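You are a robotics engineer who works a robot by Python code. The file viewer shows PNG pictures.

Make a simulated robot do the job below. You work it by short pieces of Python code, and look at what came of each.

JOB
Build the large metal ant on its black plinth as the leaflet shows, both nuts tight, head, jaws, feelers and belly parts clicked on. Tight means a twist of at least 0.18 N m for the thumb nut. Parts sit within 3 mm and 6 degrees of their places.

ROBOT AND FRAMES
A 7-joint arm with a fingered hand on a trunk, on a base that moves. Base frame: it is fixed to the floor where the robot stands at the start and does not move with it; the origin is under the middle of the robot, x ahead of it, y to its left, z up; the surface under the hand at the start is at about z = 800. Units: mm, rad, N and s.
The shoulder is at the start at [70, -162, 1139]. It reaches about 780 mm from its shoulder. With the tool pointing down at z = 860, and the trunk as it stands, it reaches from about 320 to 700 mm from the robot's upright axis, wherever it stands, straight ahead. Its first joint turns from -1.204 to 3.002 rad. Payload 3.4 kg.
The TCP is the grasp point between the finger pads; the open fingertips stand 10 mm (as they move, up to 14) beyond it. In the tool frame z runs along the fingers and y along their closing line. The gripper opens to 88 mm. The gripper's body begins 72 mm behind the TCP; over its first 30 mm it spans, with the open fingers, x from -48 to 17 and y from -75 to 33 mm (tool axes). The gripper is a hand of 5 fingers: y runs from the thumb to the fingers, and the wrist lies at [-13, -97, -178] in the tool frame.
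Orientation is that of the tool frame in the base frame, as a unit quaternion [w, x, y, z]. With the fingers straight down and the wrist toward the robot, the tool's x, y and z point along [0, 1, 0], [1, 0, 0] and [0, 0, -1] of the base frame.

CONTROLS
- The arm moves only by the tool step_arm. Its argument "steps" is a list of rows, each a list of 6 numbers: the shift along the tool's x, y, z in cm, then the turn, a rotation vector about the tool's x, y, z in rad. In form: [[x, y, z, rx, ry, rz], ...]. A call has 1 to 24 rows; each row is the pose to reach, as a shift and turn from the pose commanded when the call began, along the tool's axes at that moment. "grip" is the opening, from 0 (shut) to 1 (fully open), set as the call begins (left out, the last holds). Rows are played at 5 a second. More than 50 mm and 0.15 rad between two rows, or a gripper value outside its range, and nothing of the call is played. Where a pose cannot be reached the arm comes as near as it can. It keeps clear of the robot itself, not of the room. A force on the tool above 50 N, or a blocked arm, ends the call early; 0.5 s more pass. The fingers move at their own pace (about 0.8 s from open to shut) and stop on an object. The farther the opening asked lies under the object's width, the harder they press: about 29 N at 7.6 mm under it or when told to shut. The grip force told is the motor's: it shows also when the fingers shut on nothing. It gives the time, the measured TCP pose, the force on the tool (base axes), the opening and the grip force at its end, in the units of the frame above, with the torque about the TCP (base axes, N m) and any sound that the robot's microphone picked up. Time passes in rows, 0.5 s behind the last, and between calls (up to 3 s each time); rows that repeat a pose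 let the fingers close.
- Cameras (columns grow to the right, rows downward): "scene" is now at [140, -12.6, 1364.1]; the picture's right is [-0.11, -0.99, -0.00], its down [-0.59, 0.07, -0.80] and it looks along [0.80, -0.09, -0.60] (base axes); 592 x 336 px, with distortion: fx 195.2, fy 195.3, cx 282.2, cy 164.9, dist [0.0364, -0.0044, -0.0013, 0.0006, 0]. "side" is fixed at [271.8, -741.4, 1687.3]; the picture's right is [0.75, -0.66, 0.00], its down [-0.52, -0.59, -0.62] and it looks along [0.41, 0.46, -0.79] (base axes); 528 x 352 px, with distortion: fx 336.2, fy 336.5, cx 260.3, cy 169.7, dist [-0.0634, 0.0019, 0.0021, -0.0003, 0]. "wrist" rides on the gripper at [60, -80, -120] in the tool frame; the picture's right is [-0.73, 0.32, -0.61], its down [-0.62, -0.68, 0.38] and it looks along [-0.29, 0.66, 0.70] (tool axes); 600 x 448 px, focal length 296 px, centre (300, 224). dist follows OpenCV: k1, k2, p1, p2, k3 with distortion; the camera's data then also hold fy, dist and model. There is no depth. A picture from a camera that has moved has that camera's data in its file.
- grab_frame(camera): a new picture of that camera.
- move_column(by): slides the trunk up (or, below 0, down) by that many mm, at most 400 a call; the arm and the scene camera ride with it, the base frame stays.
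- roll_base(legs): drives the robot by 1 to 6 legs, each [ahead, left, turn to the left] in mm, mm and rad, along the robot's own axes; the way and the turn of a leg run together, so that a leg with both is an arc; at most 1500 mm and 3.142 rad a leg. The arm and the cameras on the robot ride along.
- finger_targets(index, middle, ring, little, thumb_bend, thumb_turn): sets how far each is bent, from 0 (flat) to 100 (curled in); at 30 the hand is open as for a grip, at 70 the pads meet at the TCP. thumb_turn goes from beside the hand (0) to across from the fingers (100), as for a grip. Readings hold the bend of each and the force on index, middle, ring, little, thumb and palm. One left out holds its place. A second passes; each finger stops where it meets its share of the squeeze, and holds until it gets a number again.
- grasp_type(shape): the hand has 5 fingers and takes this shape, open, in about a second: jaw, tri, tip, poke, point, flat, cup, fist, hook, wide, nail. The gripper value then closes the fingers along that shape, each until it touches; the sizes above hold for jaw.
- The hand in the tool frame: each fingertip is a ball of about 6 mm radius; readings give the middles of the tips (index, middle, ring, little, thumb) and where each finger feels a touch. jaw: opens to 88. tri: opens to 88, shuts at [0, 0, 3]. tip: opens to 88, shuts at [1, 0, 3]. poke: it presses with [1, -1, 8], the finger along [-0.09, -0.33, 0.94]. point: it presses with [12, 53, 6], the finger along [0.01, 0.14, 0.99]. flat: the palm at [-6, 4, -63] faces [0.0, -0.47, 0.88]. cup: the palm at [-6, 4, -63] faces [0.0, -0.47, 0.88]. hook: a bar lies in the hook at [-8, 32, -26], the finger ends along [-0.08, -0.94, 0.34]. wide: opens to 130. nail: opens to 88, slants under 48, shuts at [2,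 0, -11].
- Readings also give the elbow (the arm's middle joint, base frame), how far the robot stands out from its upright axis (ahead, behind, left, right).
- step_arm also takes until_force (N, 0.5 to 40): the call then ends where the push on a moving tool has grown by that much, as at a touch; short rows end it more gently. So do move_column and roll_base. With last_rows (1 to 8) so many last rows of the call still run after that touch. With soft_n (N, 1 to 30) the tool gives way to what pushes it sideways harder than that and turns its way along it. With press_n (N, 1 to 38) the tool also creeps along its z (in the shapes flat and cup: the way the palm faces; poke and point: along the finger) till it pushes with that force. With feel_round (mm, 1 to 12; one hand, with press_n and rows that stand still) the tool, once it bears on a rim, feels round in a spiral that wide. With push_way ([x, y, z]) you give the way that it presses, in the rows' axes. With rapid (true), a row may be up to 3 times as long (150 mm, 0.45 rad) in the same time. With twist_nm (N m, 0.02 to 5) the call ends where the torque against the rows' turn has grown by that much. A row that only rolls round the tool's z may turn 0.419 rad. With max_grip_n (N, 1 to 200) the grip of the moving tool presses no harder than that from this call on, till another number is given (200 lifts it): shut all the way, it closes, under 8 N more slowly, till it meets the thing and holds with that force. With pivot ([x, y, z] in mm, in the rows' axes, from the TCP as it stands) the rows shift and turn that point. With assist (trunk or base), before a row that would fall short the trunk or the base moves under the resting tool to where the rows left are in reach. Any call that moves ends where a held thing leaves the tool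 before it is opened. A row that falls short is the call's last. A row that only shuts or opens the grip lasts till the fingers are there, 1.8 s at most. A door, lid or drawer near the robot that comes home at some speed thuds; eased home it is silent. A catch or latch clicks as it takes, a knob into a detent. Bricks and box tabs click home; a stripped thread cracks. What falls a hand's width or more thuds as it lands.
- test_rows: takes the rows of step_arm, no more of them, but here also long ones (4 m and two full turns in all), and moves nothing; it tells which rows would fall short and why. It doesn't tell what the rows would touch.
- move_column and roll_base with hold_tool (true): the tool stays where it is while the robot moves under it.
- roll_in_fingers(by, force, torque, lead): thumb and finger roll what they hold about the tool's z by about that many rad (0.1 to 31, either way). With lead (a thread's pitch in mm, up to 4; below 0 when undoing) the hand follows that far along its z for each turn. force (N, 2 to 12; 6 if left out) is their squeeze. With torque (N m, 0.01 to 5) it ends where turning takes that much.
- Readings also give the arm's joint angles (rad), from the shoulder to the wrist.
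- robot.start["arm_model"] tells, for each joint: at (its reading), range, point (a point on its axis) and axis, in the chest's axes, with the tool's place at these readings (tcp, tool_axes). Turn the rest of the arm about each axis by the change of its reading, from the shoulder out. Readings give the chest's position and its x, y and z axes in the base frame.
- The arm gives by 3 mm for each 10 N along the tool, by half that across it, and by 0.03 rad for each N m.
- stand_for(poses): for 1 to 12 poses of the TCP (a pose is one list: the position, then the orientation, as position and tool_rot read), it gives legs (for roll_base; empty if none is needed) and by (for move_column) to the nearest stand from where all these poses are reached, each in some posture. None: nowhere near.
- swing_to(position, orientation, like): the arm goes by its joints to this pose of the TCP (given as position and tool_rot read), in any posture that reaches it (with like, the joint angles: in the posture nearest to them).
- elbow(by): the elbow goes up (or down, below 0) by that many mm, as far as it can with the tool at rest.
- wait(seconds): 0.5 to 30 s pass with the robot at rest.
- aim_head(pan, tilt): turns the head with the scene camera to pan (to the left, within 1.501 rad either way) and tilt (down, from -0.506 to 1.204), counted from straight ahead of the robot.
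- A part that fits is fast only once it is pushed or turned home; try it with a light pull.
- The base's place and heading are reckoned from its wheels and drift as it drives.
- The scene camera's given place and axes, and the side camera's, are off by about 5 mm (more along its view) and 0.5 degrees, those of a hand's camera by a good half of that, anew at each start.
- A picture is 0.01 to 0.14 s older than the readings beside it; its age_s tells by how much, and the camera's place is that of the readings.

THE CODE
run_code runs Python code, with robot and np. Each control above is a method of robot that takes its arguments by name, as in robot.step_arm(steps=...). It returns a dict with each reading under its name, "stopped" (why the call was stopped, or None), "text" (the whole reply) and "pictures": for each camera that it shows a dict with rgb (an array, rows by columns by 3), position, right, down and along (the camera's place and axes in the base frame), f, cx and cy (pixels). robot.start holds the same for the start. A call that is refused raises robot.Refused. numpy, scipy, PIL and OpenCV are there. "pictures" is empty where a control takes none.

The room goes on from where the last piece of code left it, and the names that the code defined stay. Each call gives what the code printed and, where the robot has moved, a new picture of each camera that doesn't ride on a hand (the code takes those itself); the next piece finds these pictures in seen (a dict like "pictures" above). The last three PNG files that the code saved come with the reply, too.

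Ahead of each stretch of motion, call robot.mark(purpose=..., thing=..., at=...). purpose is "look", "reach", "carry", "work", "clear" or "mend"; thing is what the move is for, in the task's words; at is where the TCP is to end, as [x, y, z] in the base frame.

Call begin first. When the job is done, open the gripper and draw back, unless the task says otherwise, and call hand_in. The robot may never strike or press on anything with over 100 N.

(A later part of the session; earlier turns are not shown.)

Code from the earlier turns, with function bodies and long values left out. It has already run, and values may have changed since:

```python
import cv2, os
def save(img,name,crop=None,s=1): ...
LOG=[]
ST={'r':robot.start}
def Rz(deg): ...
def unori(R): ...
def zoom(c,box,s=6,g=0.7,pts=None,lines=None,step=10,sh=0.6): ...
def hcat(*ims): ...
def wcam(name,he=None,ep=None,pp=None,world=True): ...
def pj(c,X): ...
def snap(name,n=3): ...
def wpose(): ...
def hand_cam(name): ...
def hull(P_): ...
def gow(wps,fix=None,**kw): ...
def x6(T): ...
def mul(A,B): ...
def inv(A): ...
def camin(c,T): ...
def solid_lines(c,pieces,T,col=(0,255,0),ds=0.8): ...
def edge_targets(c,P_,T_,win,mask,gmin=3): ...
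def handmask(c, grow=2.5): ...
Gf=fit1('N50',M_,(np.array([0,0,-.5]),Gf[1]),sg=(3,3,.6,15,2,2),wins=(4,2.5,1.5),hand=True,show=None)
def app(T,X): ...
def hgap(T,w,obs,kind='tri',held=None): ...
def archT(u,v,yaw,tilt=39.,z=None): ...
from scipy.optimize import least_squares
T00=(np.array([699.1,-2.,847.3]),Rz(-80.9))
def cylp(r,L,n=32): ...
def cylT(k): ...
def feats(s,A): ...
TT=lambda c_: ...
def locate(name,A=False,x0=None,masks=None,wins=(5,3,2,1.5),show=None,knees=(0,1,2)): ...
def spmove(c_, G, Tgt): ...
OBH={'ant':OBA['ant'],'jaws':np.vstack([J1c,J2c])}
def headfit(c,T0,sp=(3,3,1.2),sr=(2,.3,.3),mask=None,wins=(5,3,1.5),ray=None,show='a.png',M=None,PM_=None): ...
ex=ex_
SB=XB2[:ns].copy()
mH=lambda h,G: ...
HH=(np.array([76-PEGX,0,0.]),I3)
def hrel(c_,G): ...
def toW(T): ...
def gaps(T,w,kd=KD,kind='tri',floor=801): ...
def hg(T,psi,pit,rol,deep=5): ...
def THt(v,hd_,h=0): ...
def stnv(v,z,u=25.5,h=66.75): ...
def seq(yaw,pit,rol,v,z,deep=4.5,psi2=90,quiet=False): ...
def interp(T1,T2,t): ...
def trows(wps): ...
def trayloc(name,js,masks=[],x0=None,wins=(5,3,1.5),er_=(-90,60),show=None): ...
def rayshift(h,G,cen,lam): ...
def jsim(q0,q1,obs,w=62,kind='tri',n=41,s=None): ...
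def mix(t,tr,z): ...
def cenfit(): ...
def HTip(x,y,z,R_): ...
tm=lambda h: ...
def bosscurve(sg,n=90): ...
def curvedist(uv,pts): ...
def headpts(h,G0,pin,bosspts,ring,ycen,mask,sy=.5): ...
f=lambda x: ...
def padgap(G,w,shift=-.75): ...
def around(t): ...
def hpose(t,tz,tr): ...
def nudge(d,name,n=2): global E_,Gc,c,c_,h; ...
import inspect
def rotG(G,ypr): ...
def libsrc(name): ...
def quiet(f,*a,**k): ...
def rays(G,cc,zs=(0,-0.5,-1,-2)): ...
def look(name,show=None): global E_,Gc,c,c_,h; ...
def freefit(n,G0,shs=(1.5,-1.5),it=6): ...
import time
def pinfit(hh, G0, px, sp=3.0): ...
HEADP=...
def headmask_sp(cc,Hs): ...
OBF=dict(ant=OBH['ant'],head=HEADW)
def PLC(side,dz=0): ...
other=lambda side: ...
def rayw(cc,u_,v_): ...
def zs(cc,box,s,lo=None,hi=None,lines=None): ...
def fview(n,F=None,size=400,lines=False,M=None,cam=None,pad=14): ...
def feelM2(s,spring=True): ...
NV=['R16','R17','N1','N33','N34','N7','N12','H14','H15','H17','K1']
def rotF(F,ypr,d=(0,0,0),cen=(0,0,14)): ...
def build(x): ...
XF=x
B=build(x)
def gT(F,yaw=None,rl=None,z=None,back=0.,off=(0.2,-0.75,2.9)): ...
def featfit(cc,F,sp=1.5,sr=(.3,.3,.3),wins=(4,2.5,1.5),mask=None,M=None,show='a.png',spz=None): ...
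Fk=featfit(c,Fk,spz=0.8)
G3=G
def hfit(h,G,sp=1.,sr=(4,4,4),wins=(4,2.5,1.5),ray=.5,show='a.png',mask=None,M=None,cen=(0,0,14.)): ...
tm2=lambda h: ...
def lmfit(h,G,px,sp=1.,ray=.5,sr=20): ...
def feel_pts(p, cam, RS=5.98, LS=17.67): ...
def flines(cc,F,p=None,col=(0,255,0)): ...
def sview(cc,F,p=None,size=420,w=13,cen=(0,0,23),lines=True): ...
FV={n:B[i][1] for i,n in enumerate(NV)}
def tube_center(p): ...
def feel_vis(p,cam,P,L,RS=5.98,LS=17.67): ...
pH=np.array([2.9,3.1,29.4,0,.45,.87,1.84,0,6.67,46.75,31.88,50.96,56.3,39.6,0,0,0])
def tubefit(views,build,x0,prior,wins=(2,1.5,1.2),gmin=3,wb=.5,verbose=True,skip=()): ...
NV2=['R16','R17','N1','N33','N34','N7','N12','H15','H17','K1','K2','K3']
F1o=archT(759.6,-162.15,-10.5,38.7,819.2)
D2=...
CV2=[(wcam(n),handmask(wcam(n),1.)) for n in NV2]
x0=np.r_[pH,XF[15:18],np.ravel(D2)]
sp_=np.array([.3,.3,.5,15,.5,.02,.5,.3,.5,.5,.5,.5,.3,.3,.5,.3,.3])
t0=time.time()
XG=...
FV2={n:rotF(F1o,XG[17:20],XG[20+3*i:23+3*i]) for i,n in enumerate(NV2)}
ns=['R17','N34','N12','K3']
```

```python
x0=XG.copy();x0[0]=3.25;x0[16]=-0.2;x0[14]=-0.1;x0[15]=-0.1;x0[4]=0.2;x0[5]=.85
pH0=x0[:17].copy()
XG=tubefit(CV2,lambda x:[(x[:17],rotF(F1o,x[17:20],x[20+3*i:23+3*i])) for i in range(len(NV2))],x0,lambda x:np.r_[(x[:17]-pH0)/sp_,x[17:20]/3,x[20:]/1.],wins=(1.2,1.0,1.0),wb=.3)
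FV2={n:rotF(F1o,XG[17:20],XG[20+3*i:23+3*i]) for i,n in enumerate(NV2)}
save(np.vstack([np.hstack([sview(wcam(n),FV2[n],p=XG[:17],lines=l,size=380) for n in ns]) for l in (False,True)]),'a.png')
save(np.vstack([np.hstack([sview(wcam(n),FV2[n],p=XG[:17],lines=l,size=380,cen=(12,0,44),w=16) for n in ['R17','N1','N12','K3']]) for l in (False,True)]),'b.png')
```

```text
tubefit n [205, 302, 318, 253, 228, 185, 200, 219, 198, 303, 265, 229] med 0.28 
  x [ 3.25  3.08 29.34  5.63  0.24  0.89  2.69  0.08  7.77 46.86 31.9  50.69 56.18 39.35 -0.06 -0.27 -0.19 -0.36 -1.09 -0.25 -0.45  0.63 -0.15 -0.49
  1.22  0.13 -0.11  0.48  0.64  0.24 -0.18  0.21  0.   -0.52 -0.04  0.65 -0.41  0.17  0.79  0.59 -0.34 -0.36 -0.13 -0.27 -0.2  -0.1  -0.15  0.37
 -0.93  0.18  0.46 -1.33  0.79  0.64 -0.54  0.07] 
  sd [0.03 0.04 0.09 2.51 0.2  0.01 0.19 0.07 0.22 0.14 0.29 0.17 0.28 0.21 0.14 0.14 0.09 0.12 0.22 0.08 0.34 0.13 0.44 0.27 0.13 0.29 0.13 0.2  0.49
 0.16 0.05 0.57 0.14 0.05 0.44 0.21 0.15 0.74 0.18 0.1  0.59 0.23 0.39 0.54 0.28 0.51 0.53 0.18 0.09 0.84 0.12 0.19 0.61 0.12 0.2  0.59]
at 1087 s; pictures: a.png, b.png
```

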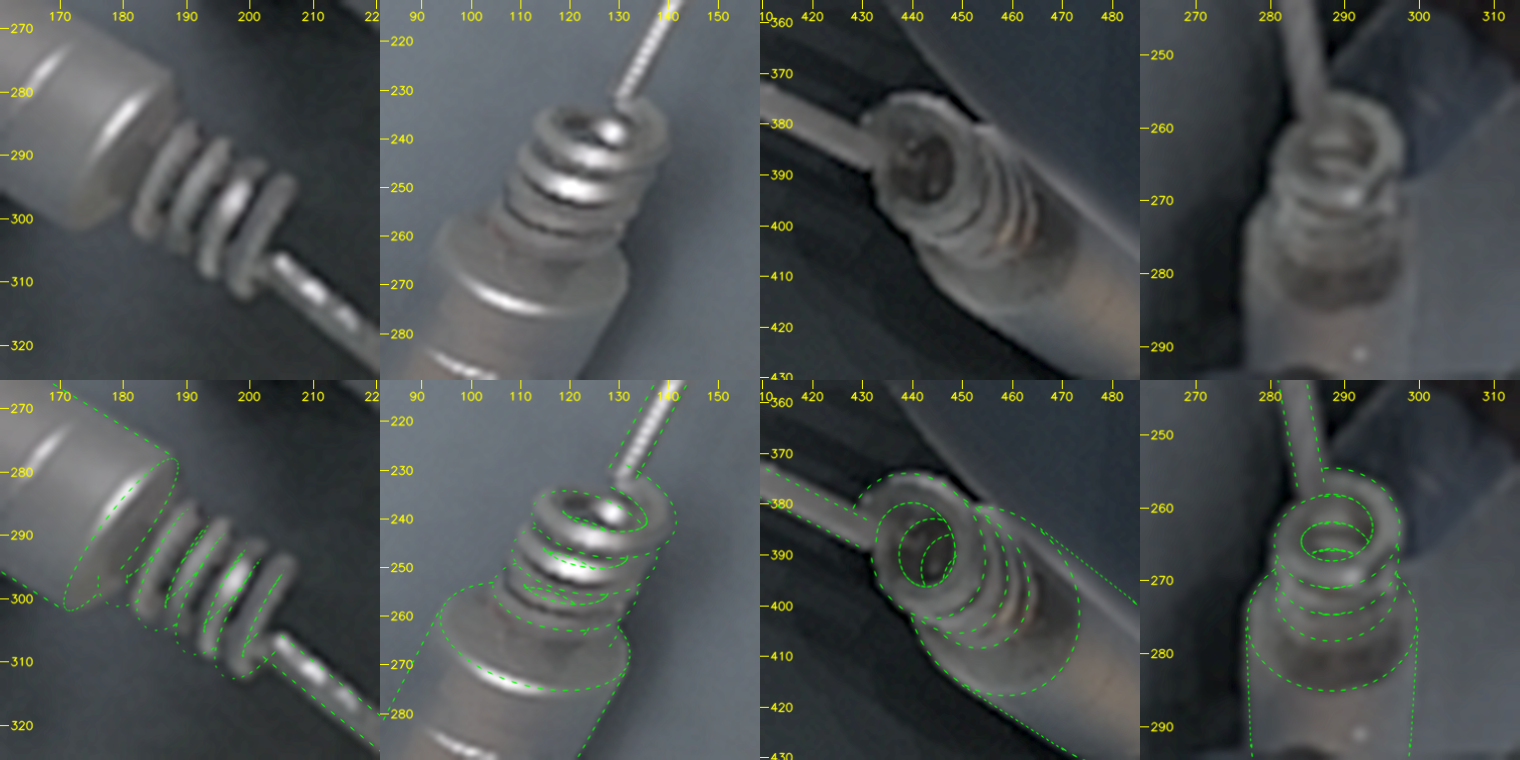

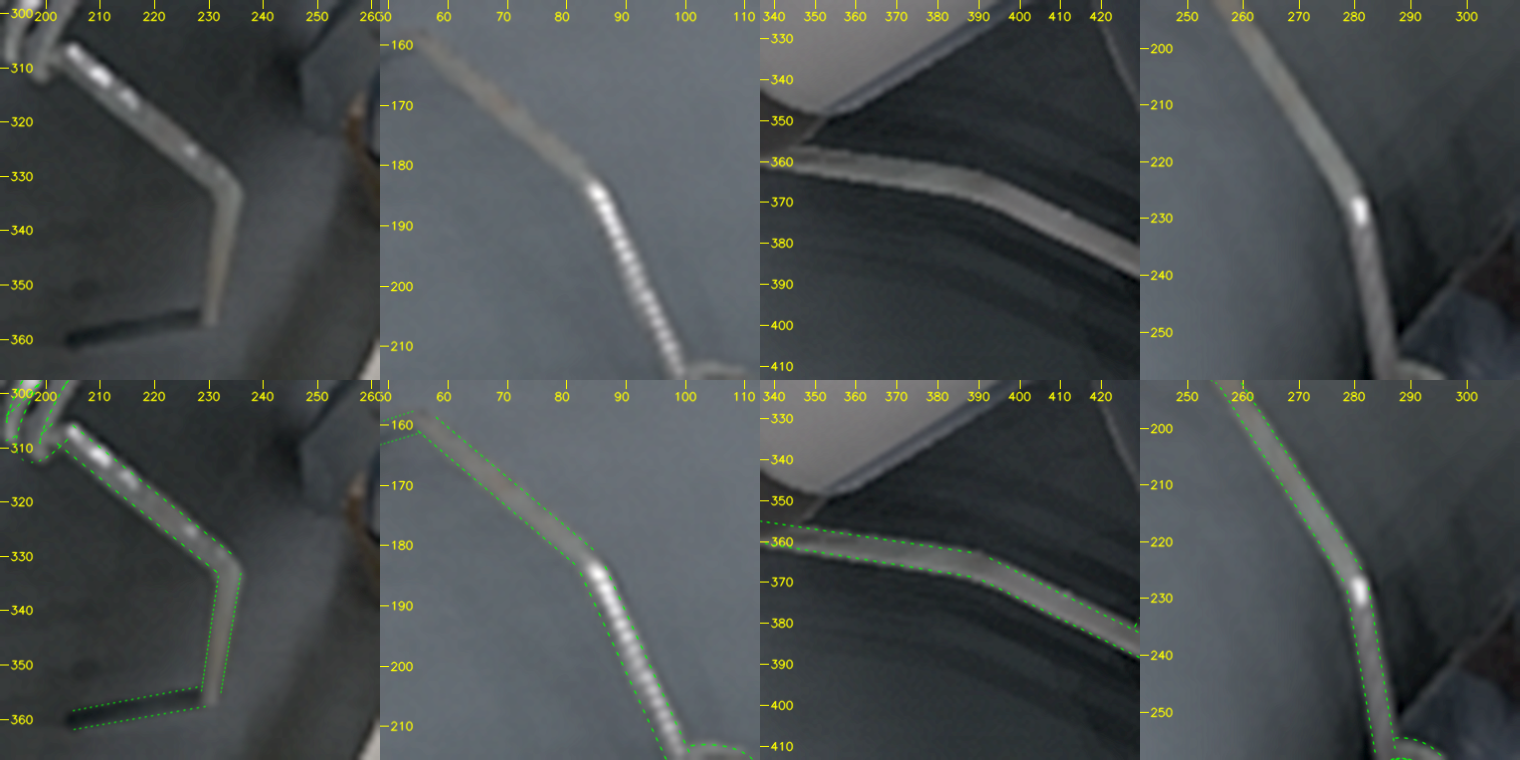

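```python
pH=XG[:17].copy()
LM=np.array([(pH[12],0,pH[13]),(pH[10],0,pH[11]),(pH[8],0,pH[9]),(0,-.2,27.8)])
TH=np.array([[262,292],[270,282],[282,280],[287,276.5],[294,278],[297,282],[318,280],[318,340],[262,340]],float)
def ffit(h,G,sp=1.,sr=5,ray=.5,wins=(2.5,1.5,1.2,1.0),show='a.png',mask=None,ycen=None,verbose=True):
    cen=np.array([0,0,14.]);C=app(G,cen);d=C-h['position'];d/=np.linalg.norm(d);m=[TH]+tm2(h)[:1] if mask is None else mask
    pr=lambda x:np.r_[x[:3]/sp,x[3:]/sr,x[:3]@d/ray,[] if ycen is None else [(C[1]+x[1]-ycen[0])/ycen[1]]]
    x=tubefit([(h,m)],lambda x:[(pH,rotF(G,x[3:],x[:3]))],np.zeros(6),pr,wins=wins,wb=.4,verbose=verbose,skip=(5,))
    G=rotF(G,x[3:],x[:3])
    if show: save(np.hstack([sview(h,G,size=500,cen=(0,0,22),w=14,lines=False),sview(h,G,size=500,cen=(0,0,22),w=14),sview(h,G,size=500,cen=(22,0,42),w=24)]),show)
    print('  grip pt',app(G,cen).round(2),'bottom',G[0].round(2),'rel G3',x6(mul(inv(G3),G))[3:].round(1));return G
c3=wcam('K3');G3=mul(inv((c3['tp'],c3['tR'])),FV2['K3']);print(app(G3,(0,0,14)),G3[0],pj(hand_cam('K3'),app(G3,LM)).round(1).tolist())
G4=ffit(hand_cam('K4'),rotF(G3,(2.1,.2,-.9),(-.3,0,-.4)),show='a.png')
h5=hand_cam('K5');G5=ffit(h5,lmfit(h5,G4,[(246.5,184.5),(265,189.5),(288.5,222.5),(295.7,261.5)],sp=2),show='b.png')
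h=hand_cam('K7');G7=ffit(h,lmfit(h,G5,[(243.5,183),(261,191),(285.5,227.5),(294,265)],sp=2),show='c.png')
```

```text
[ 0.18 -0.45  2.4 ] [-8.44 -0.48 13.43] [[239.6, 182.0], [256.8, 190.9], [280.3, 227.0], [288.8, 263.2]]
tubefit n [236] med 0.27 
  x [ 0.16  0.05 -0.14  1.3  -1.54 -0.04] 
  sd [0.19 0.27 0.33 0.54 0.74 0.32]
  grip pt [ 0.04 -0.4   1.87] bottom [-8.48 -0.05 12.97] rel G3 [ 3.4 -1.3 -0.9]
lm [-1.7  0.7 -1.4 -3.   5.   5.3] [-0.1 -0.   0.2  0.3  0.2  0.5 -0.5 -0.8]
tubefit n [265] med 0.27 
  x [-0.33 -0.   -0.17  0.34 -0.84 -1.11] 
  sd [0.17 0.26 0.31 0.66 0.53 0.36]
  grip pt [-1.98  0.34  0.26] bottom [-10.58  -0.75  11.24] rel G3 [0.7 2.8 3.3]
lm [ 0.3 -0.7  0.3 -0.3 -2.7 -3.3] [-0.1 -0.2  0.5  1.  -0.   0.4 -0.3 -1.3]
tubefit n [223] med 0.29 
  x [-0.37  0.43 -0.34 -0.3  -0.1  -1.89] 
  sd [0.2  0.27 0.33 0.6  0.78 0.33]
  grip pt [-2.08  0.11  0.25] bottom [-10.94   0.43  11.08] rel G3 [-0.1  0.1 -1.9]
at 1087 s; pictures: a.png, b.png, c.png
```

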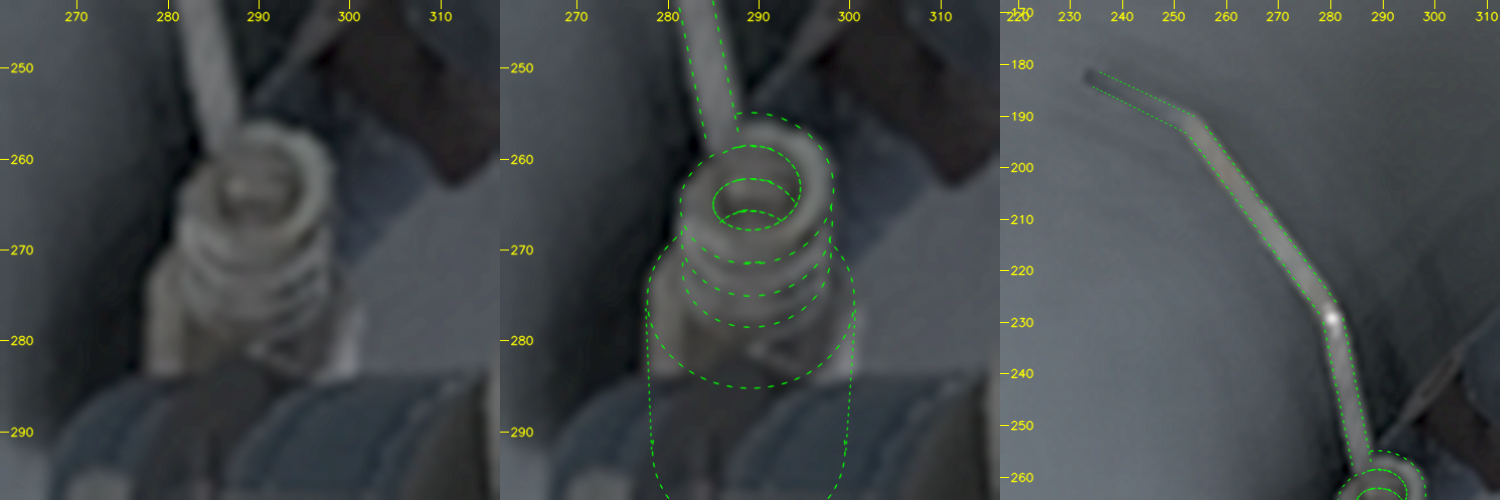

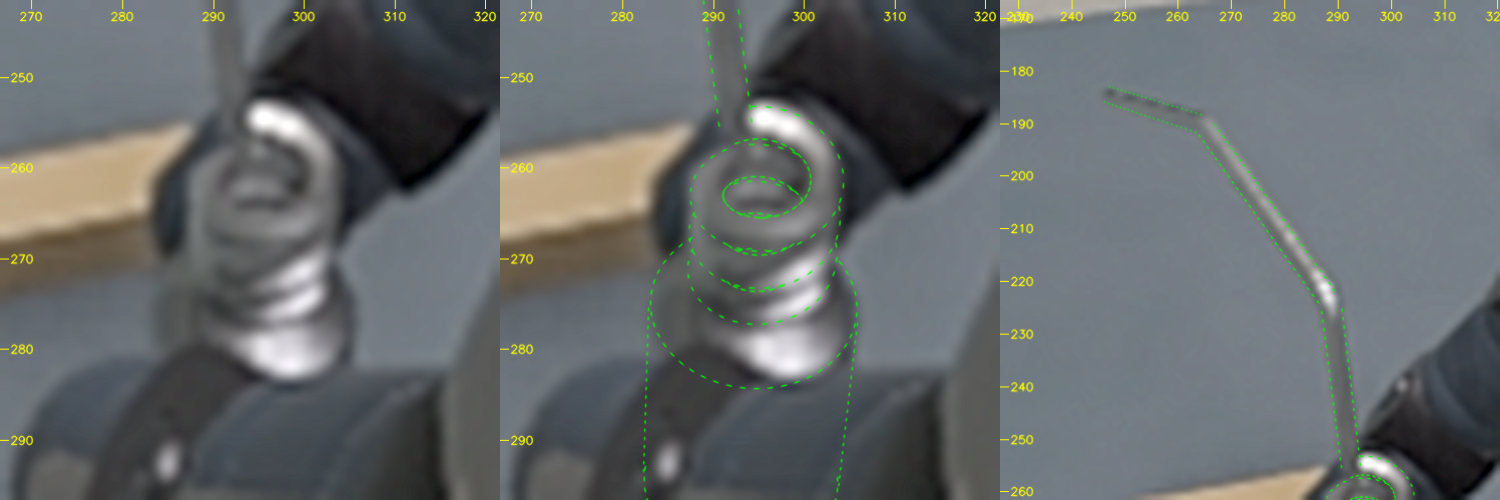

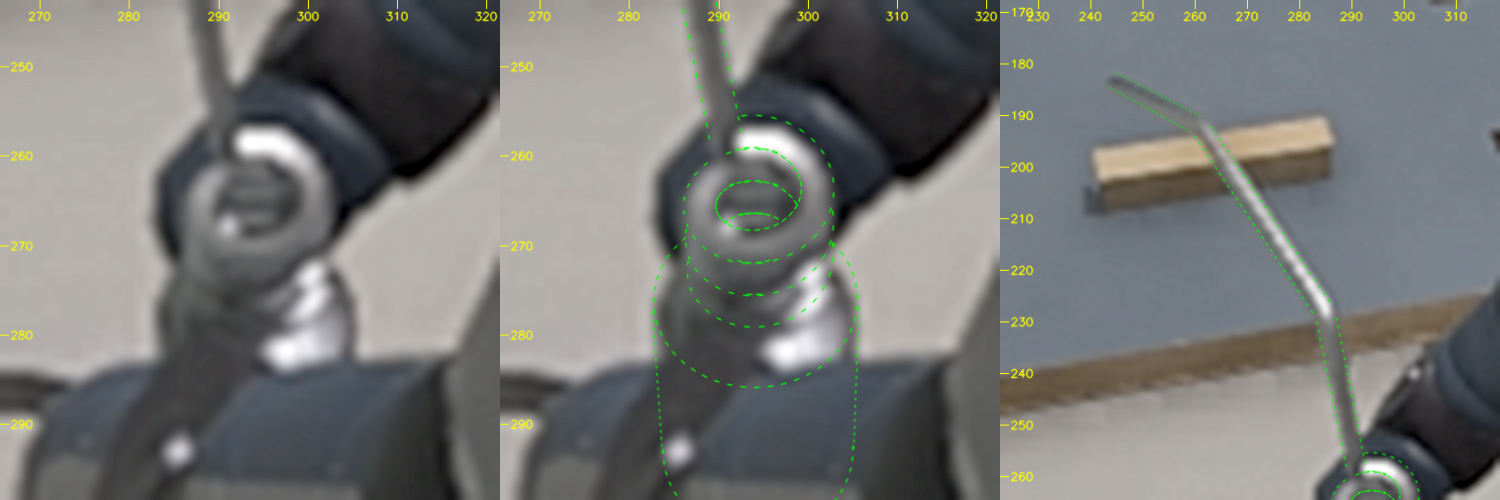

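```python
def fscore(h,G,m):
    Gb=h.setdefault('_G',cv2.GaussianBlur(h['rgb'].astype(np.float32),(0,0),0.5))
    cam=camin(h,G);P,T_,L=feel_pts(pH,cam);ok,bh=feel_vis(pH,cam,P,L);ok&=L!=5
    uv=pj(h,app(G,P));tt=pj(h,app(G,P+T_*.1))-uv;tt/=np.linalg.norm(tt,axis=1)[:,None]+1e-9;nn=np.c_[-tt[:,1],tt[:,0]]
    for mk in m: mk=np.array(mk,np.float32);ok&=np.array([cv2.pointPolygonTest(mk,(float(a),float(b)),False)<0 for a,b in uv])
    S=lambda q:cv2.remap(Gb,q[None,:,0].astype(np.float32),q[None,:,1].astype(np.float32),cv2.INTER_CUBIC)[0]
    g=np.sqrt(np.linalg.norm(S(uv+nn*.5)-S(uv-nn*.5),axis=1));w=np.where(bh,.5,1.)
    return float((g*w)[ok].sum()/w[ok].sum())
def mfit(h,G,n=10,sd=(.4,2.),show='a.png',seed=0,mask=None,ray=.3,ycen=None):
    m=[TH]+tm2(h)[:1] if mask is None else mask;rs=np.random.RandomState(seed);out=[];d=app(G,(0,0,14))-h['position'];d/=np.linalg.norm(d)
    for i in range(n):
        t=rs.randn(3)*sd[0]*(i>0);t-=d*(t@d);G0=rotF(G,rs.randn(3)*sd[1]*(i>0),t,(0,0,25))
        G0=rayshift(h,G0,(0,0,14.),float((app(G,(0,0,14))-app(G0,(0,0,14)))@d))
        G_=quiet(ffit,h,G0,wins=(3,2,1.2,1.0),show=None,mask=m,ray=ray,ycen=ycen);out.append((fscore(h,G_,m),G_))
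    out.sort(key=lambda a:-a[0])
    for s,G_ in out[:4]: print('  %.3f'%s,'grip pt',app(G_,(0,0,14)).round(2),'bottom',G_[0].round(2),'rel G3',x6(mul(inv(G3),G_))[3:].round(1))
    G=out[0][1]
    if show: save(np.hstack([sview(h,G,size=500,cen=(0,0,22),w=14,lines=False),sview(h,G,size=500,cen=(0,0,22),w=14),sview(h,G,size=500,cen=(22,0,42),w=24)]),show)
    return G
t0=time.time();G7=mfit(h,lmfit(h,G7,[(243.5,183),(261,191),(285.5,227.5),(294,265.8)],sp=2),n=12);print(time.time()-t0)
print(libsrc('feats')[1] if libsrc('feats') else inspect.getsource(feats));print(ex)
```

```text
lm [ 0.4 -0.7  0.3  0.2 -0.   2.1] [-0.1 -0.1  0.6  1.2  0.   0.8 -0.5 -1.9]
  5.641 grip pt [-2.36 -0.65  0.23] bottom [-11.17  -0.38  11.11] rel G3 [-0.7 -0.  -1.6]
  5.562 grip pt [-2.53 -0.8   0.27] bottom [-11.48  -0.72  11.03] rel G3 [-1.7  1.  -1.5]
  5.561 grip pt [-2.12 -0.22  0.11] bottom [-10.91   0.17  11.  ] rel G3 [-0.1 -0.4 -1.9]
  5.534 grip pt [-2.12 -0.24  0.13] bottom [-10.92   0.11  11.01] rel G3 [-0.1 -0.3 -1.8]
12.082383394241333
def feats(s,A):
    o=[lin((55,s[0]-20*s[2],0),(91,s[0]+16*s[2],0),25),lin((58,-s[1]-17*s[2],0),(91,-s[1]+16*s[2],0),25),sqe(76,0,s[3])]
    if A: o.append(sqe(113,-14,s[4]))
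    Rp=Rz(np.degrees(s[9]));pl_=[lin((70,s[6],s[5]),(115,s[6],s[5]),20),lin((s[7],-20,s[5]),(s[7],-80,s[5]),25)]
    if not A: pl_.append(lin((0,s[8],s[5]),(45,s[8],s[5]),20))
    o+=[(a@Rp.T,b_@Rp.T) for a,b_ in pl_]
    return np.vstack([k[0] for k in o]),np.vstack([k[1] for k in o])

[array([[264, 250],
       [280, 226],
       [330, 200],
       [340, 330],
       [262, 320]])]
at 1087 s; pictures: a.png
```

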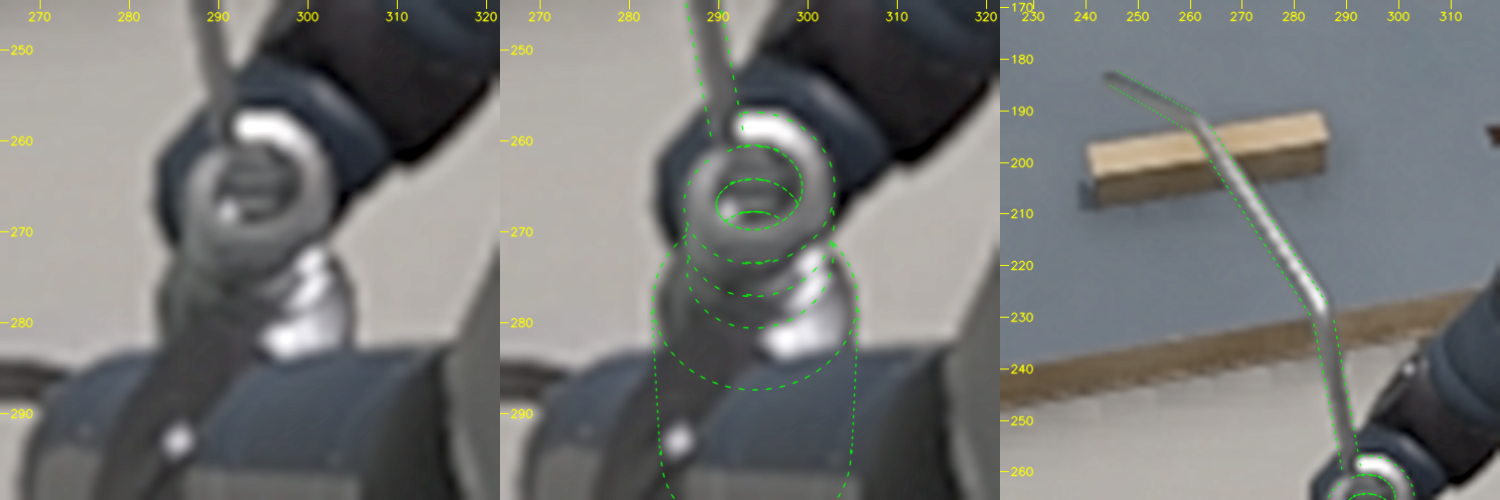

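```python
c=wcam('K7')
def antmask(cc):
    return [hull(pj(cc,app(mul(T00,HH),HEADP*1.0)))]
cw=wcam('K7');mk=[TH]+antmask(cw)+[hull(pj(cw,OBH['jaws']))]
c_=locate('K7',masks=mk,wins=(8,5,3,2,1.5));print(x6(TT(c_)))
c_=locate('K7',masks=mk,x0=c_['dx'],wins=(3,2,1.5))
Hk=headfit(c_,HH,sp=(2,2,.3),sr=(1.5,.5,.5),wins=(4,2.5,1.5),mask=handmask(c_,1.)+[TH],show='a.png');print(x6(Hk),app(Hk,[(12.5,11,43.5),(12.5,-11,43.5)]))
s=SB;L=[]
for j in range(3): L+=solid_lines(c_,cylp(s[10],s[11]),cylT(s[12+5*j:17+5*j]));print(cylT(s[12+5*j:17+5*j])[0])
P_,T_=feats(s,False);L+=[(np.array([i,j]),(0,255,0)) for i,j in zip(pj(c_,P_-T_*.4),pj(c_,P_+T_*.4))]
save(zoom(c_,(150,260,500,448),3.5,lines=L,step=20),'b.png')
```

```text
locate K7 [ 3.54 -0.41 -0.45  0.03 -0.01 -0.08] sd [0.15 0.13 0.3 ] n [38, 44, 62, 0] med 0.25
[  90.15    4.96   92.75   37.07  -38.62 -179.72]
locate K7 [ 3.54 -0.38 -0.44  0.02 -0.01 -0.08] sd [0.15 0.13 0.3 ] n [38, 42, 61, 0] med 0.23
headfit [-0.37  0.44  0.01 -1.15  0.02  0.37] sd [0.14 0.13 0.29 0.9  0.43 0.38] n 79 113 med 0.24
[68.23  0.67  0.02 -1.15  0.02  0.37] [[ 80.95  11.14  43.58]
 [ 80.51 -10.86  43.44]]
[ 49.67 -43.08  29.99]
[49.86 42.98 29.74]
[-0.19 57.3  29.63]
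at 1087 s; pictures: a.png, b.png
```

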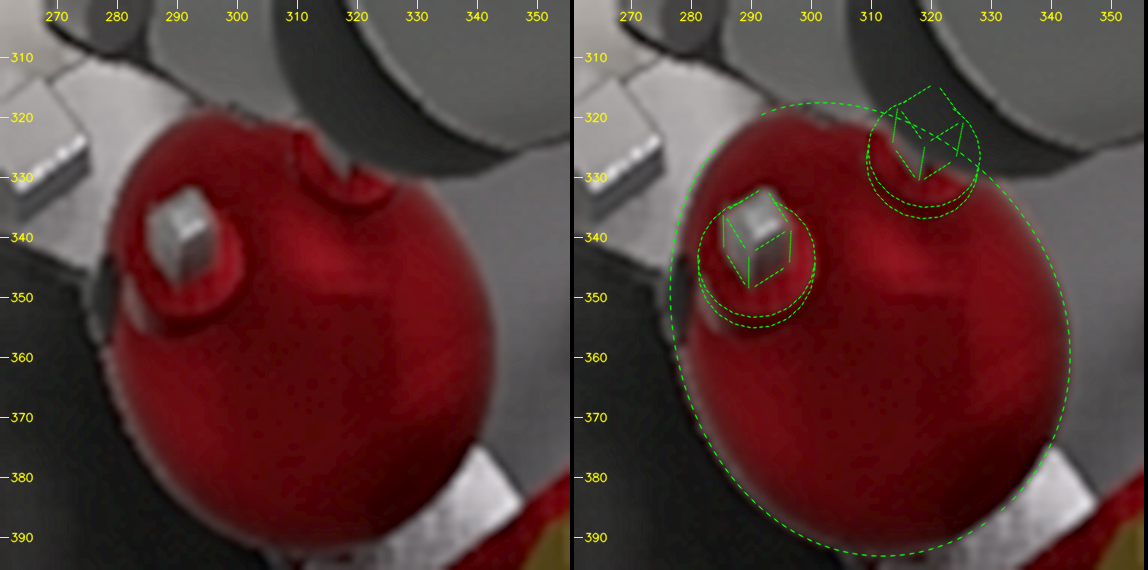

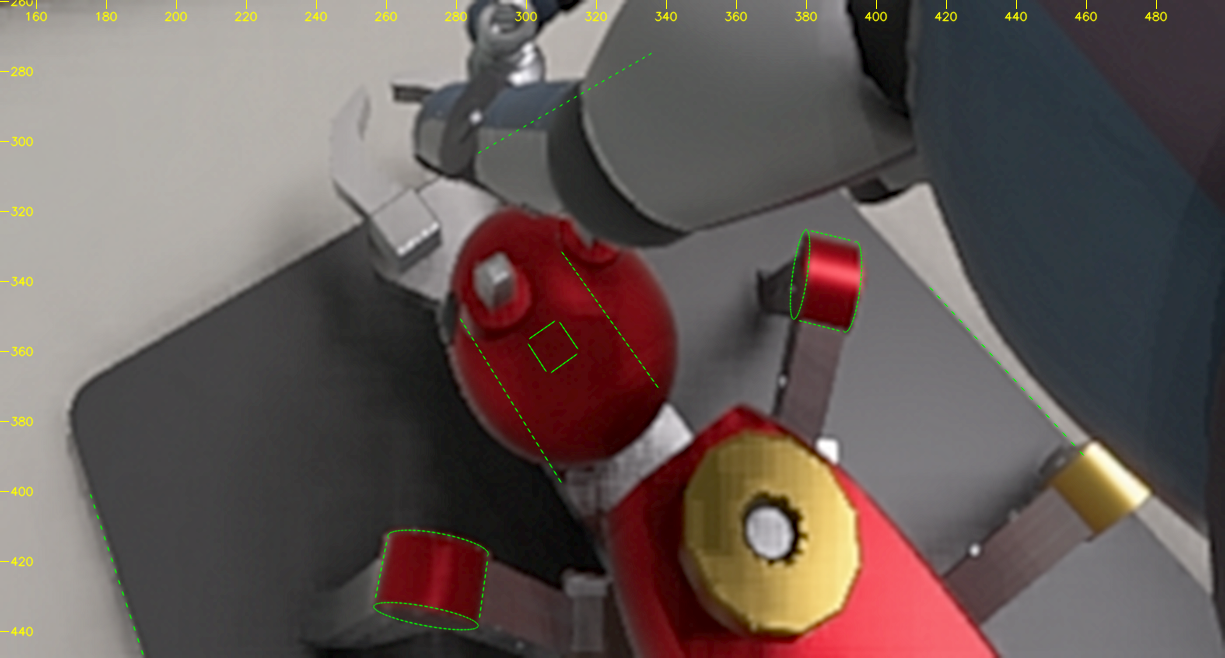

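```python
PIN={1:np.array([80.95,11.2,43.55]),-1:np.array([80.6,-10.8,43.5])};SIDE=1;HYAW=-0.7
def FT(x,y,z,R=None): return (PIN[SIDE]+[x,y,z],Rz(HYAW) if R is None else R)
def frel(c_,G):
    E=mul(TT(c_),G);print('FEELER bottom vs pin top',(E[0]-PIN[SIDE]).round(2),'ypr',(x6(E)[3:]-[HYAW,0,0]).round(1),' tool',TT(c_)[0].round(2));return E
def floc(name,x0=None):
    cw=wcam(name);hh=hand_cam(name)
    mk=[TH]+[hull(pj(cw,app(mul(T00,HH),HEADP)))]+[hull(pj(cw,OBH['jaws']))]+[hull(pj(hh,app(Gf,[(-7,-7,0),(7,7,0),(-7,7,0),(7,-7,0),(0,5,30),(0,-5,30),(8,3,48),(8,-3,48)])))]
    c_=quiet(locate,name,masks=mk,x0=x0,wins=(6,4,2.5));return locate(name,masks=mk,x0=c_['dx'],wins=(2,1.5))
def flook(name,n=8,show='a.png'):
    global c,h,Gf,c_,Ef
    c=snap(name,10);h=hand_cam(name);Gf=mfit(h,Gf,n=n,show=show);c_=floc(name,c_['dx']);Ef=frel(c_,Gf)
Gf=G7;frel(c_,Gf)
Tw=spmove(c_,Gf,FT(0,0,4.5));print(Tw[0]-wpose()[0],unori(Tw[1]),hgap(mul(T00,mul(FT(0,0,-10),inv(Gf))),8,OBF,'tip'))
r=gow([Tw],v=10,w=0.05,fix=0,hold=1)
flook('K8')
Hk=headfit(c_,(np.array([68.23,.67,0.02]),Hk[1]),sp=(2,2,.3),sr=(.3,.3,.3),wins=(3,2,1.5),mask=handmask(c_,1.)+[TH],show='b.png');print(app(Hk,[(12.5,11,43.5),(12.5,-11,43.5)]))
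```

```text
FEELER bottom vs pin top [ 7.51 -6.96 33.55] ypr [-2.5 -0.3 -0.9]  tool [90.15  4.98 92.76]
[  5.49   8.46 -29.05] [-131.02   -1.09   38.96] {'ant': (9.0, 'little'), 'head': (1.3, 'thumb')}
t 1088.3 F [-0.3, 0.3, 0.6] T [0.04, 0.0, 0.0] w 5.8 ff 3.2 [3.0, 0.0, 0.0, 0.0, 3.0, 0.0] q [-0.841, 2.311, -0.744, 1.414, -1.047, 0.897, 0.119]
   > touch: [[-0.8, 6.0, 4.1], -, -, -, [-0.7, -5.6, 1.9]]
   world [723.7  -78.83 911.7 ] [-131.18   -1.23   39.03] err [ 0.1  -0.62  0.25] psi -8 clear 72
  5.157 grip pt [-2.6  -0.55  0.06] bottom [-11.35  -0.98  10.97] rel G3 [-2.8  1.6  0.7]
  4.888 grip pt [-2.78 -0.78  0.08] bottom [-11.38  -0.78  11.13] rel G3 [-3.4 -0.2  0. ]
  4.630 grip pt [-1.83 -0.94  0.7 ] bottom [-9.57 -0.76 12.37] rel G3 [ 3.7 -4.1  1.9]
  4.361 grip pt [-2.56 -0.17 -0.14] bottom [-11.92   0.08  10.26] rel G3 [-4.3  2.1 -3.6]
locate K8 [ 3.56 -0.39 -0.17  0.01 -0.06  0.01] sd [0.15 0.13 0.51] n [31, 13, 64, 0] med 0.26
FEELER bottom vs pin top [0.07 0.34 5.03] ypr [-2.1  1.7  2.4]  tool [83.31 11.75 64.23]
headfit [-0.14  0.07 -0.01  0.   -0.    0.  ] sd [0.2  0.19 0.3  0.3  0.3  0.3 ] n 49 0 med 0.12
[[ 80.82  11.21  43.58]
 [ 80.38 -10.79  43.43]]
at 1088 s; pictures: scene, side, a.png, b.png
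```

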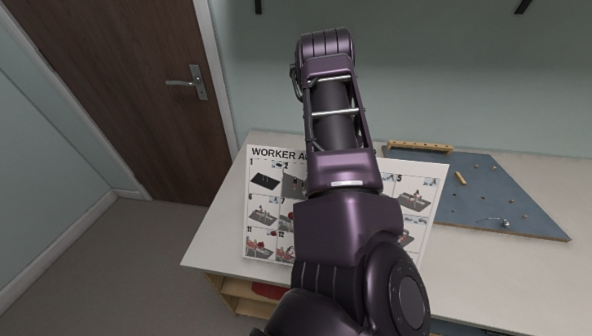

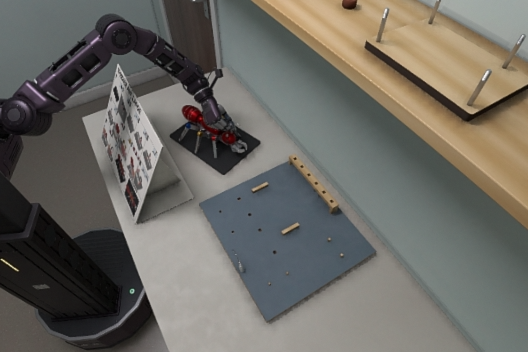

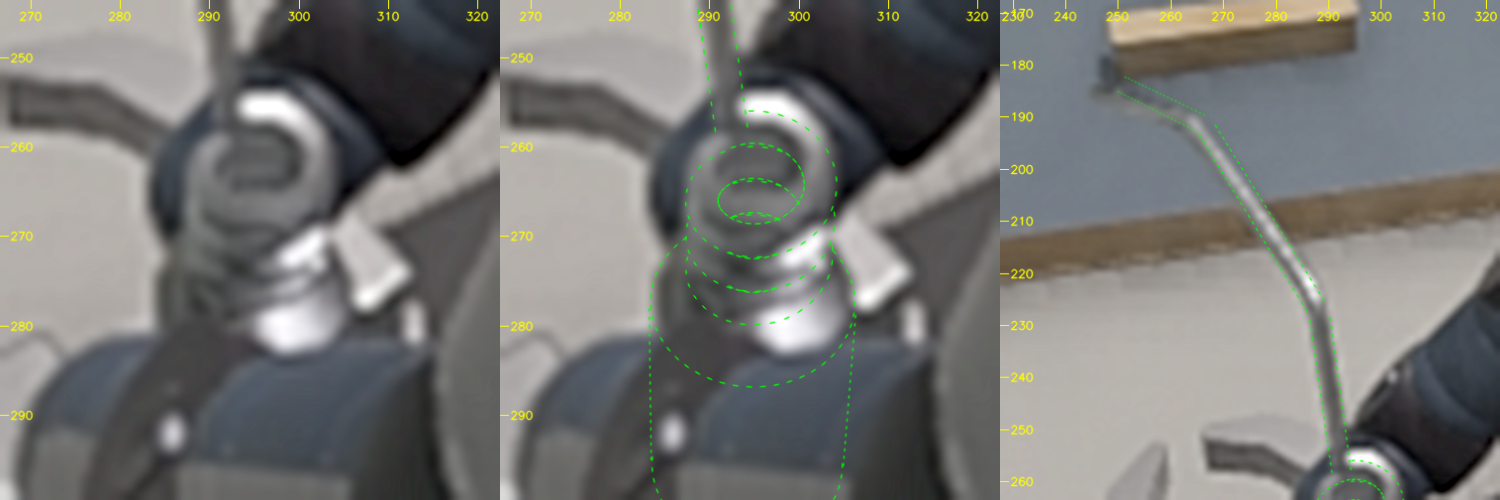

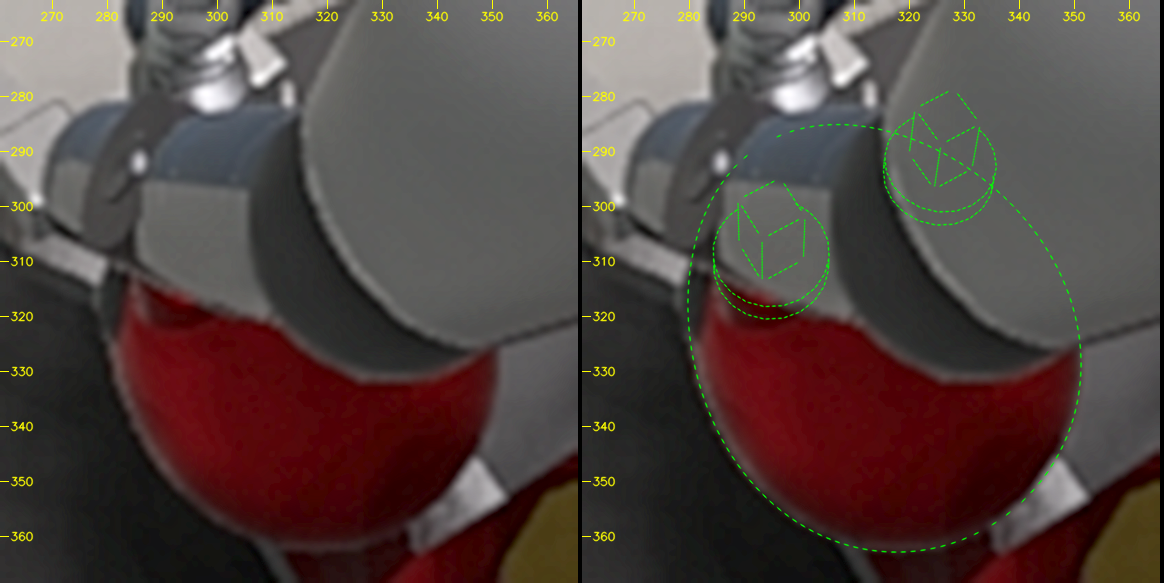

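```python
def mfit(h,G,n=10,sd=(.4,2.),show='a.png',seed=0,mask=None,ray=.3,ycen=None,alts=()):
    m=[TH]+tm2(h)[:1] if mask is None else mask;rs=np.random.RandomState(seed);cen=(0,0,14.);d=app(G,cen)-h['position'];d/=np.linalg.norm(d)
    # coarse random search on the edge score, then local fits
    cands=[]
    for Gs in (G,)+tuple(alts):
        cands.append(Gs)
        for i in range(n*10):
            t=rs.randn(3)*sd[0];t-=d*(t@d);cands.append(rotF(Gs,rs.randn(3)*sd[1]*1.3,t,(0,0,[12,20,30][i%3])))
    cands=[rayshift(h,G0,cen,float((app(G,cen)-app(G0,cen))@d)) for G0 in cands]
    sc=np.array([fscore(h,G0,m) for G0 in cands]);out=[]
    for i in np.argsort(-sc)[:n]:
        G_=quiet(ffit,h,cands[i],wins=(2.5,1.5,1.0),show=None,mask=m,ray=ray,ycen=ycen);out.append((fscore(h,G_,m),G_))
    out.sort(key=lambda a:-a[0])
    for i in range(4):
        t=rs.randn(3)*.25;t-=d*(t@d);G_=quiet(ffit,h,rotF(out[0][1],rs.randn(3)*1.0,t,(0,0,25)),wins=(1.5,1.0,1.0),show=None,mask=m,ray=ray,ycen=ycen);out.append((fscore(h,G_,m),G_));out.sort(key=lambda a:-a[0])
    for s,G_ in out[:4]: print('  %.3f'%s,'grip pt',app(G_,cen).round(2),'bottom',G_[0].round(2),'rel G3',x6(mul(inv(G3),G_))[3:].round(1))
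    G=out[0][1]
    if show: save(np.hstack([sview(h,G,size=500,cen=(0,0,22),w=14,lines=False),sview(h,G,size=500,cen=(0,0,22),w=14),sview(h,G,size=500,cen=(22,0,42),w=24)]),show)
    return G
t0=time.time();Gf=mfit(h,G7,n=8,alts=(G5,));print(time.time()-t0);Ef=frel(c_,Gf)
print(LOG[-1][-1]['bend'],LOG[-1][-1]['fingertips'])
```

```text
5.567 grip pt [-2.35  0.02  0.06] bottom [-11.52  -1.77  10.48] rel G3 [-1.9  7.3  3.2]
  5.563 grip pt [-2.3   0.14 -0.01] bottom [-11.51  -1.67  10.38] rel G3 [-1.8  7.5  3.1]
  5.560 grip pt [-2.3 -0.  -0.1] bottom [-11.5   -1.78  10.31] rel G3 [-1.8  7.4  3.1]
  5.553 grip pt [-2.1   0.37 -0.22] bottom [-11.07  -0.79  10.46] rel G3 [1.6 4.5 2.4]
18.049681425094604
FEELER bottom vs pin top [-0.78  0.67  5.32] ypr [-1.1  7.4  4.9]  tool [83.31 11.75 64.23]
[65.0, 97.0, 99.0, 100.0, 67.0, 100.0] [[0.0, 10.5, 4.2], [-7.0, -3.6, -44.7], [-21.8, -4.8, -51.7], [-30.6, -5.7, -56.4], [-0.1, -9.5, 2.1]]
at 1088 s; pictures: a.png
```

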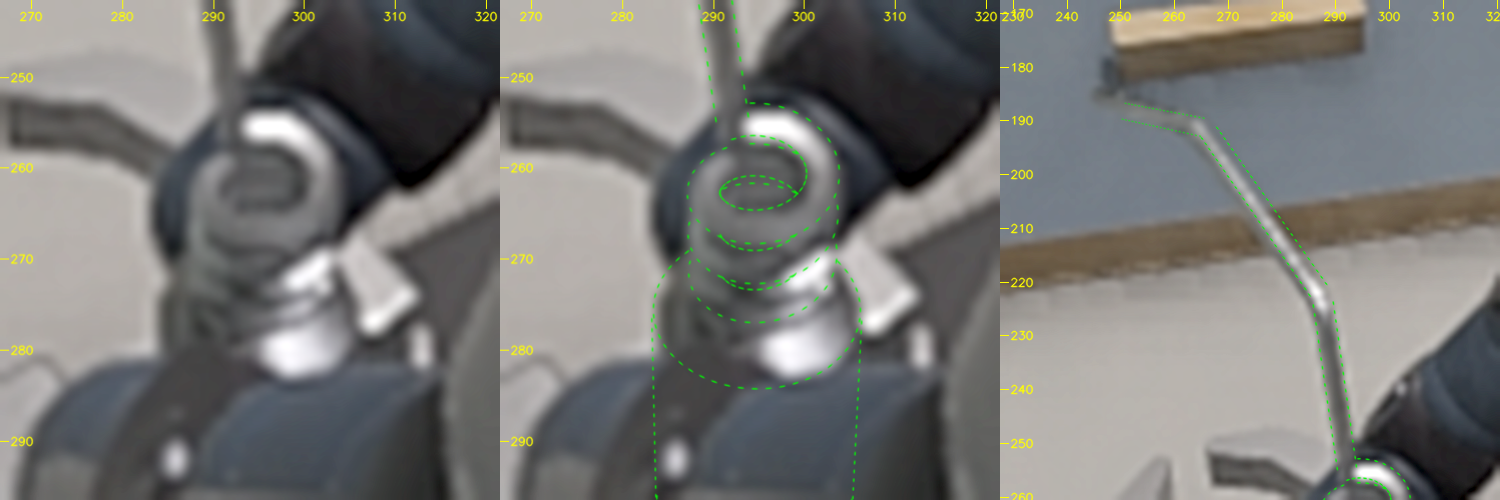

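```python
save(np.vstack([np.hstack([zs(hand_cam(n),(x0,174,x0+40,200),12) for n,x0 in ((a,xa),(b_,xb),(c2,xc))]) for a,xa,b_,xb,c2,xc in [('K3',228,'K4',226,'K5',238),('K7',236,'K8',238,'K8',238)]]),'a.png')
save(np.hstack([zs(hand_cam(n),(270,205,300,250),11) for n in ('K3','K5','K7','K8')]),'b.png')
for n,G_ in (('K3',G3),('K4',G4),('K5',G5),('K7',G7),('K8',Gf)): print(n,pj(hand_cam(n),app(G_,LM)).round(1).tolist())
```

```text
K3 [[239.6, 182.0], [256.8, 190.9], [280.3, 227.0], [288.8, 263.2]]
K4 [[234.4, 182.6], [253.8, 192.1], [280.2, 228.3], [289.6, 263.6]]
K5 [[245.9, 184.2], [264.7, 190.3], [288.6, 224.1], [295.8, 261.7]]
K7 [[244.7, 183.4], [261.7, 192.9], [285.4, 229.6], [294.4, 265.6]]
K8 [[250.0, 188.1], [265.8, 191.3], [287.4, 222.5], [295.3, 261.1]]
at 1088 s; pictures: a.png, b.png
```

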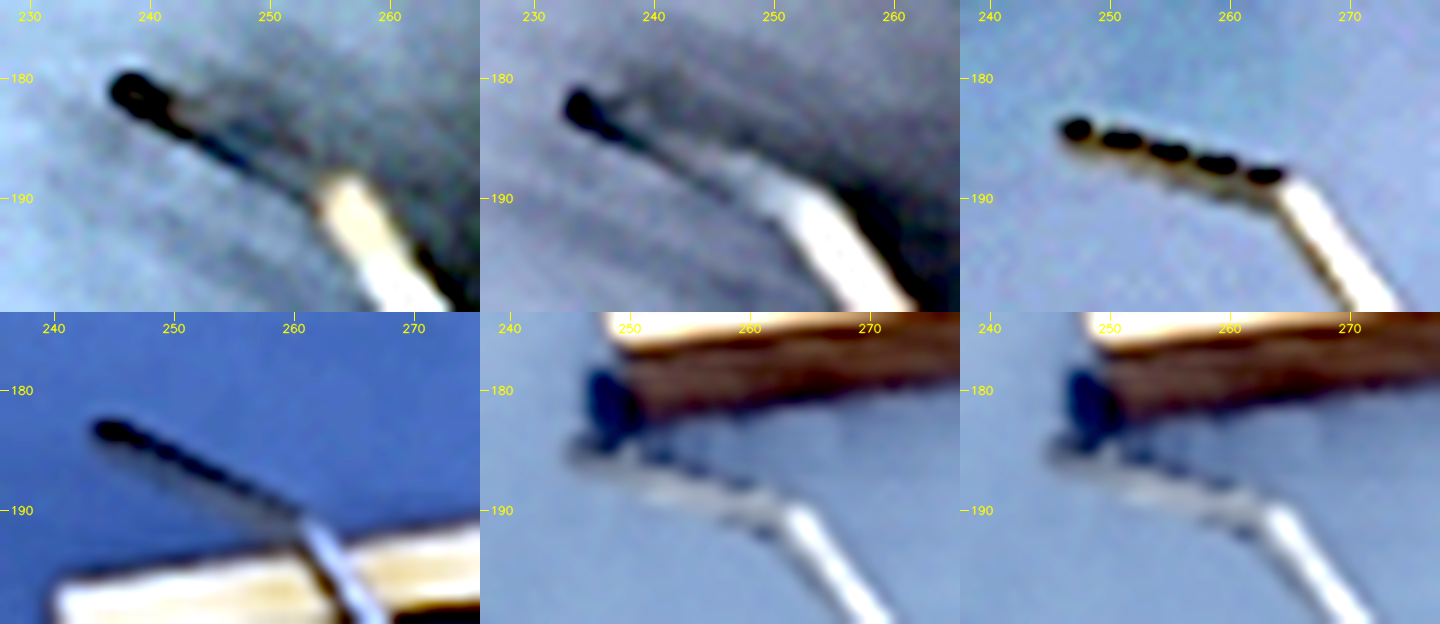

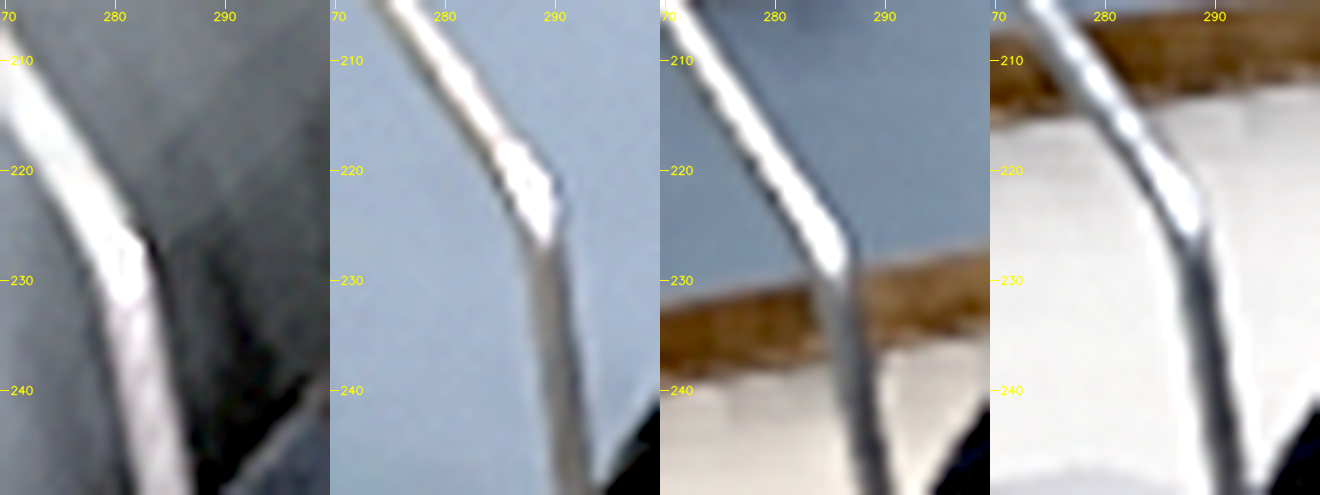

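```python
LOFF=np.array([(2.6,1.5),(0.8,0.6),(-0.6,-0.3)]);LMP=[None]
def ffit(h,G,sp=1.,sr=5,ray=.5,wins=(2.5,1.5,1.2,1.0),show='a.png',mask=None,ycen=None,verbose=True):
    cen=np.array([0,0,14.]);C=app(G,cen);d=C-h['position'];d/=np.linalg.norm(d);m=[TH]+tm2(h)[:1] if mask is None else mask
    def pr(x):
        o=np.r_[x[:3]/sp,x[3:]/sr,x[:3]@d/ray,[] if ycen is None else [(C[1]+x[1]-ycen[0])/ycen[1]]]
        if LMP[0] is not None: o=np.r_[o,np.nan_to_num(pj(h,app(rotF(G,x[3:],x[:3]),LM[:3]))-np.array(LMP[0])-LOFF).ravel()/.45]
        return o
    x=tubefit([(h,m)],lambda x:[(pH,rotF(G,x[3:],x[:3]))],np.zeros(6),pr,wins=wins,wb=.4,verbose=verbose,skip=(5,))
    G=rotF(G,x[3:],x[:3])
    if show: save(np.hstack([sview(h,G,size=500,cen=(0,0,22),w=14,lines=False),sview(h,G,size=500,cen=(0,0,22),w=14),sview(h,G,size=500,cen=(22,0,42),w=24)]),show)
    print('  grip pt',app(G,cen).round(2),'bottom',G[0].round(2),'rel G3',x6(mul(inv(G3),G))[3:].round(1));return G
for n,G_,lm in (('K7',G7,[(243.2,183.0),(260.7,191.7),(285.3,227.7)]),('K5',G5,[(245.8,184.5),(264.5,189.8),(288.7,222.7)]),('K8',Gf,[(244.7,185.2),(263.5,191),(287.3,223.6)])):
    LMP[0]=lm;hh=hand_cam(n);G_=mfit(hh,G_,n=5,show='a.png' if n=='K8' else None);print(n,(pj(hh,app(G_,LM[:3]))-lm-LOFF).round(1).tolist())
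Gf=G_;Ef=frel(c_,Gf)
```

```text
5.493 grip pt [-2.14 -1.24 -0.53] bottom [-11.22  -1.29  10.13] rel G3 [-1.6  1.9 -1.5]
  5.470 grip pt [-2.2  -1.11 -0.38] bottom [-11.26  -1.14  10.29] rel G3 [-1.5  1.8 -1.5]
  5.453 grip pt [-2.25 -0.97 -0.21] bottom [-11.3   -1.    10.47] rel G3 [-1.5  1.7 -1.5]
  5.412 grip pt [-2.31 -0.76  0.02] bottom [-11.35  -0.78  10.71] rel G3 [-1.4  1.7 -1.5]
K7 [[0.0, -0.1], [0.2, 0.3], [0.0, 0.9]]
  4.442 grip pt [-2.07  0.4   0.18] bottom [-10.96  -1.01  10.9 ] rel G3 [-0.9  4.9  3.2]
  4.437 grip pt [-2.08  0.38  0.17] bottom [-10.97  -1.01  10.9 ] rel G3 [-0.9  4.9  3.2]
  4.431 grip pt [-2.1   0.34  0.15] bottom [-11.    -1.01  10.87] rel G3 [-0.9  4.8  3. ]
  4.428 grip pt [-2.16  0.51  0.03] bottom [-11.12  -0.8   10.7 ] rel G3 [-0.9  4.9  2.6]
K5 [[-0.1, -0.4], [0.2, -0.1], [-0.0, 0.5]]
  5.590 grip pt [-2.52  0.59  0.17] bottom [-11.69  -0.6   10.68] rel G3 [-0.5  5.5  1.6]
  5.580 grip pt [-2.49  0.53  0.02] bottom [-11.68  -0.67  10.52] rel G3 [-0.4  5.5  1.6]
  5.553 grip pt [-2.39  0.35  0.04] bottom [-11.54  -0.91  10.56] rel G3 [-0.5  5.6  1.9]
  5.520 grip pt [-2.42  0.25 -0.03] bottom [-11.56  -0.99  10.5 ] rel G3 [-0.5  5.5  1.9]
K8 [[-0.1, 0.2], [-0.5, -0.2], [0.1, 0.3]]
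FEELER bottom vs pin top [-0.04 -0.24  5.04] ypr [0.3 5.5 3.4]  tool [83.31 11.75 64.23]
at 1088 s; pictures: a.png
```

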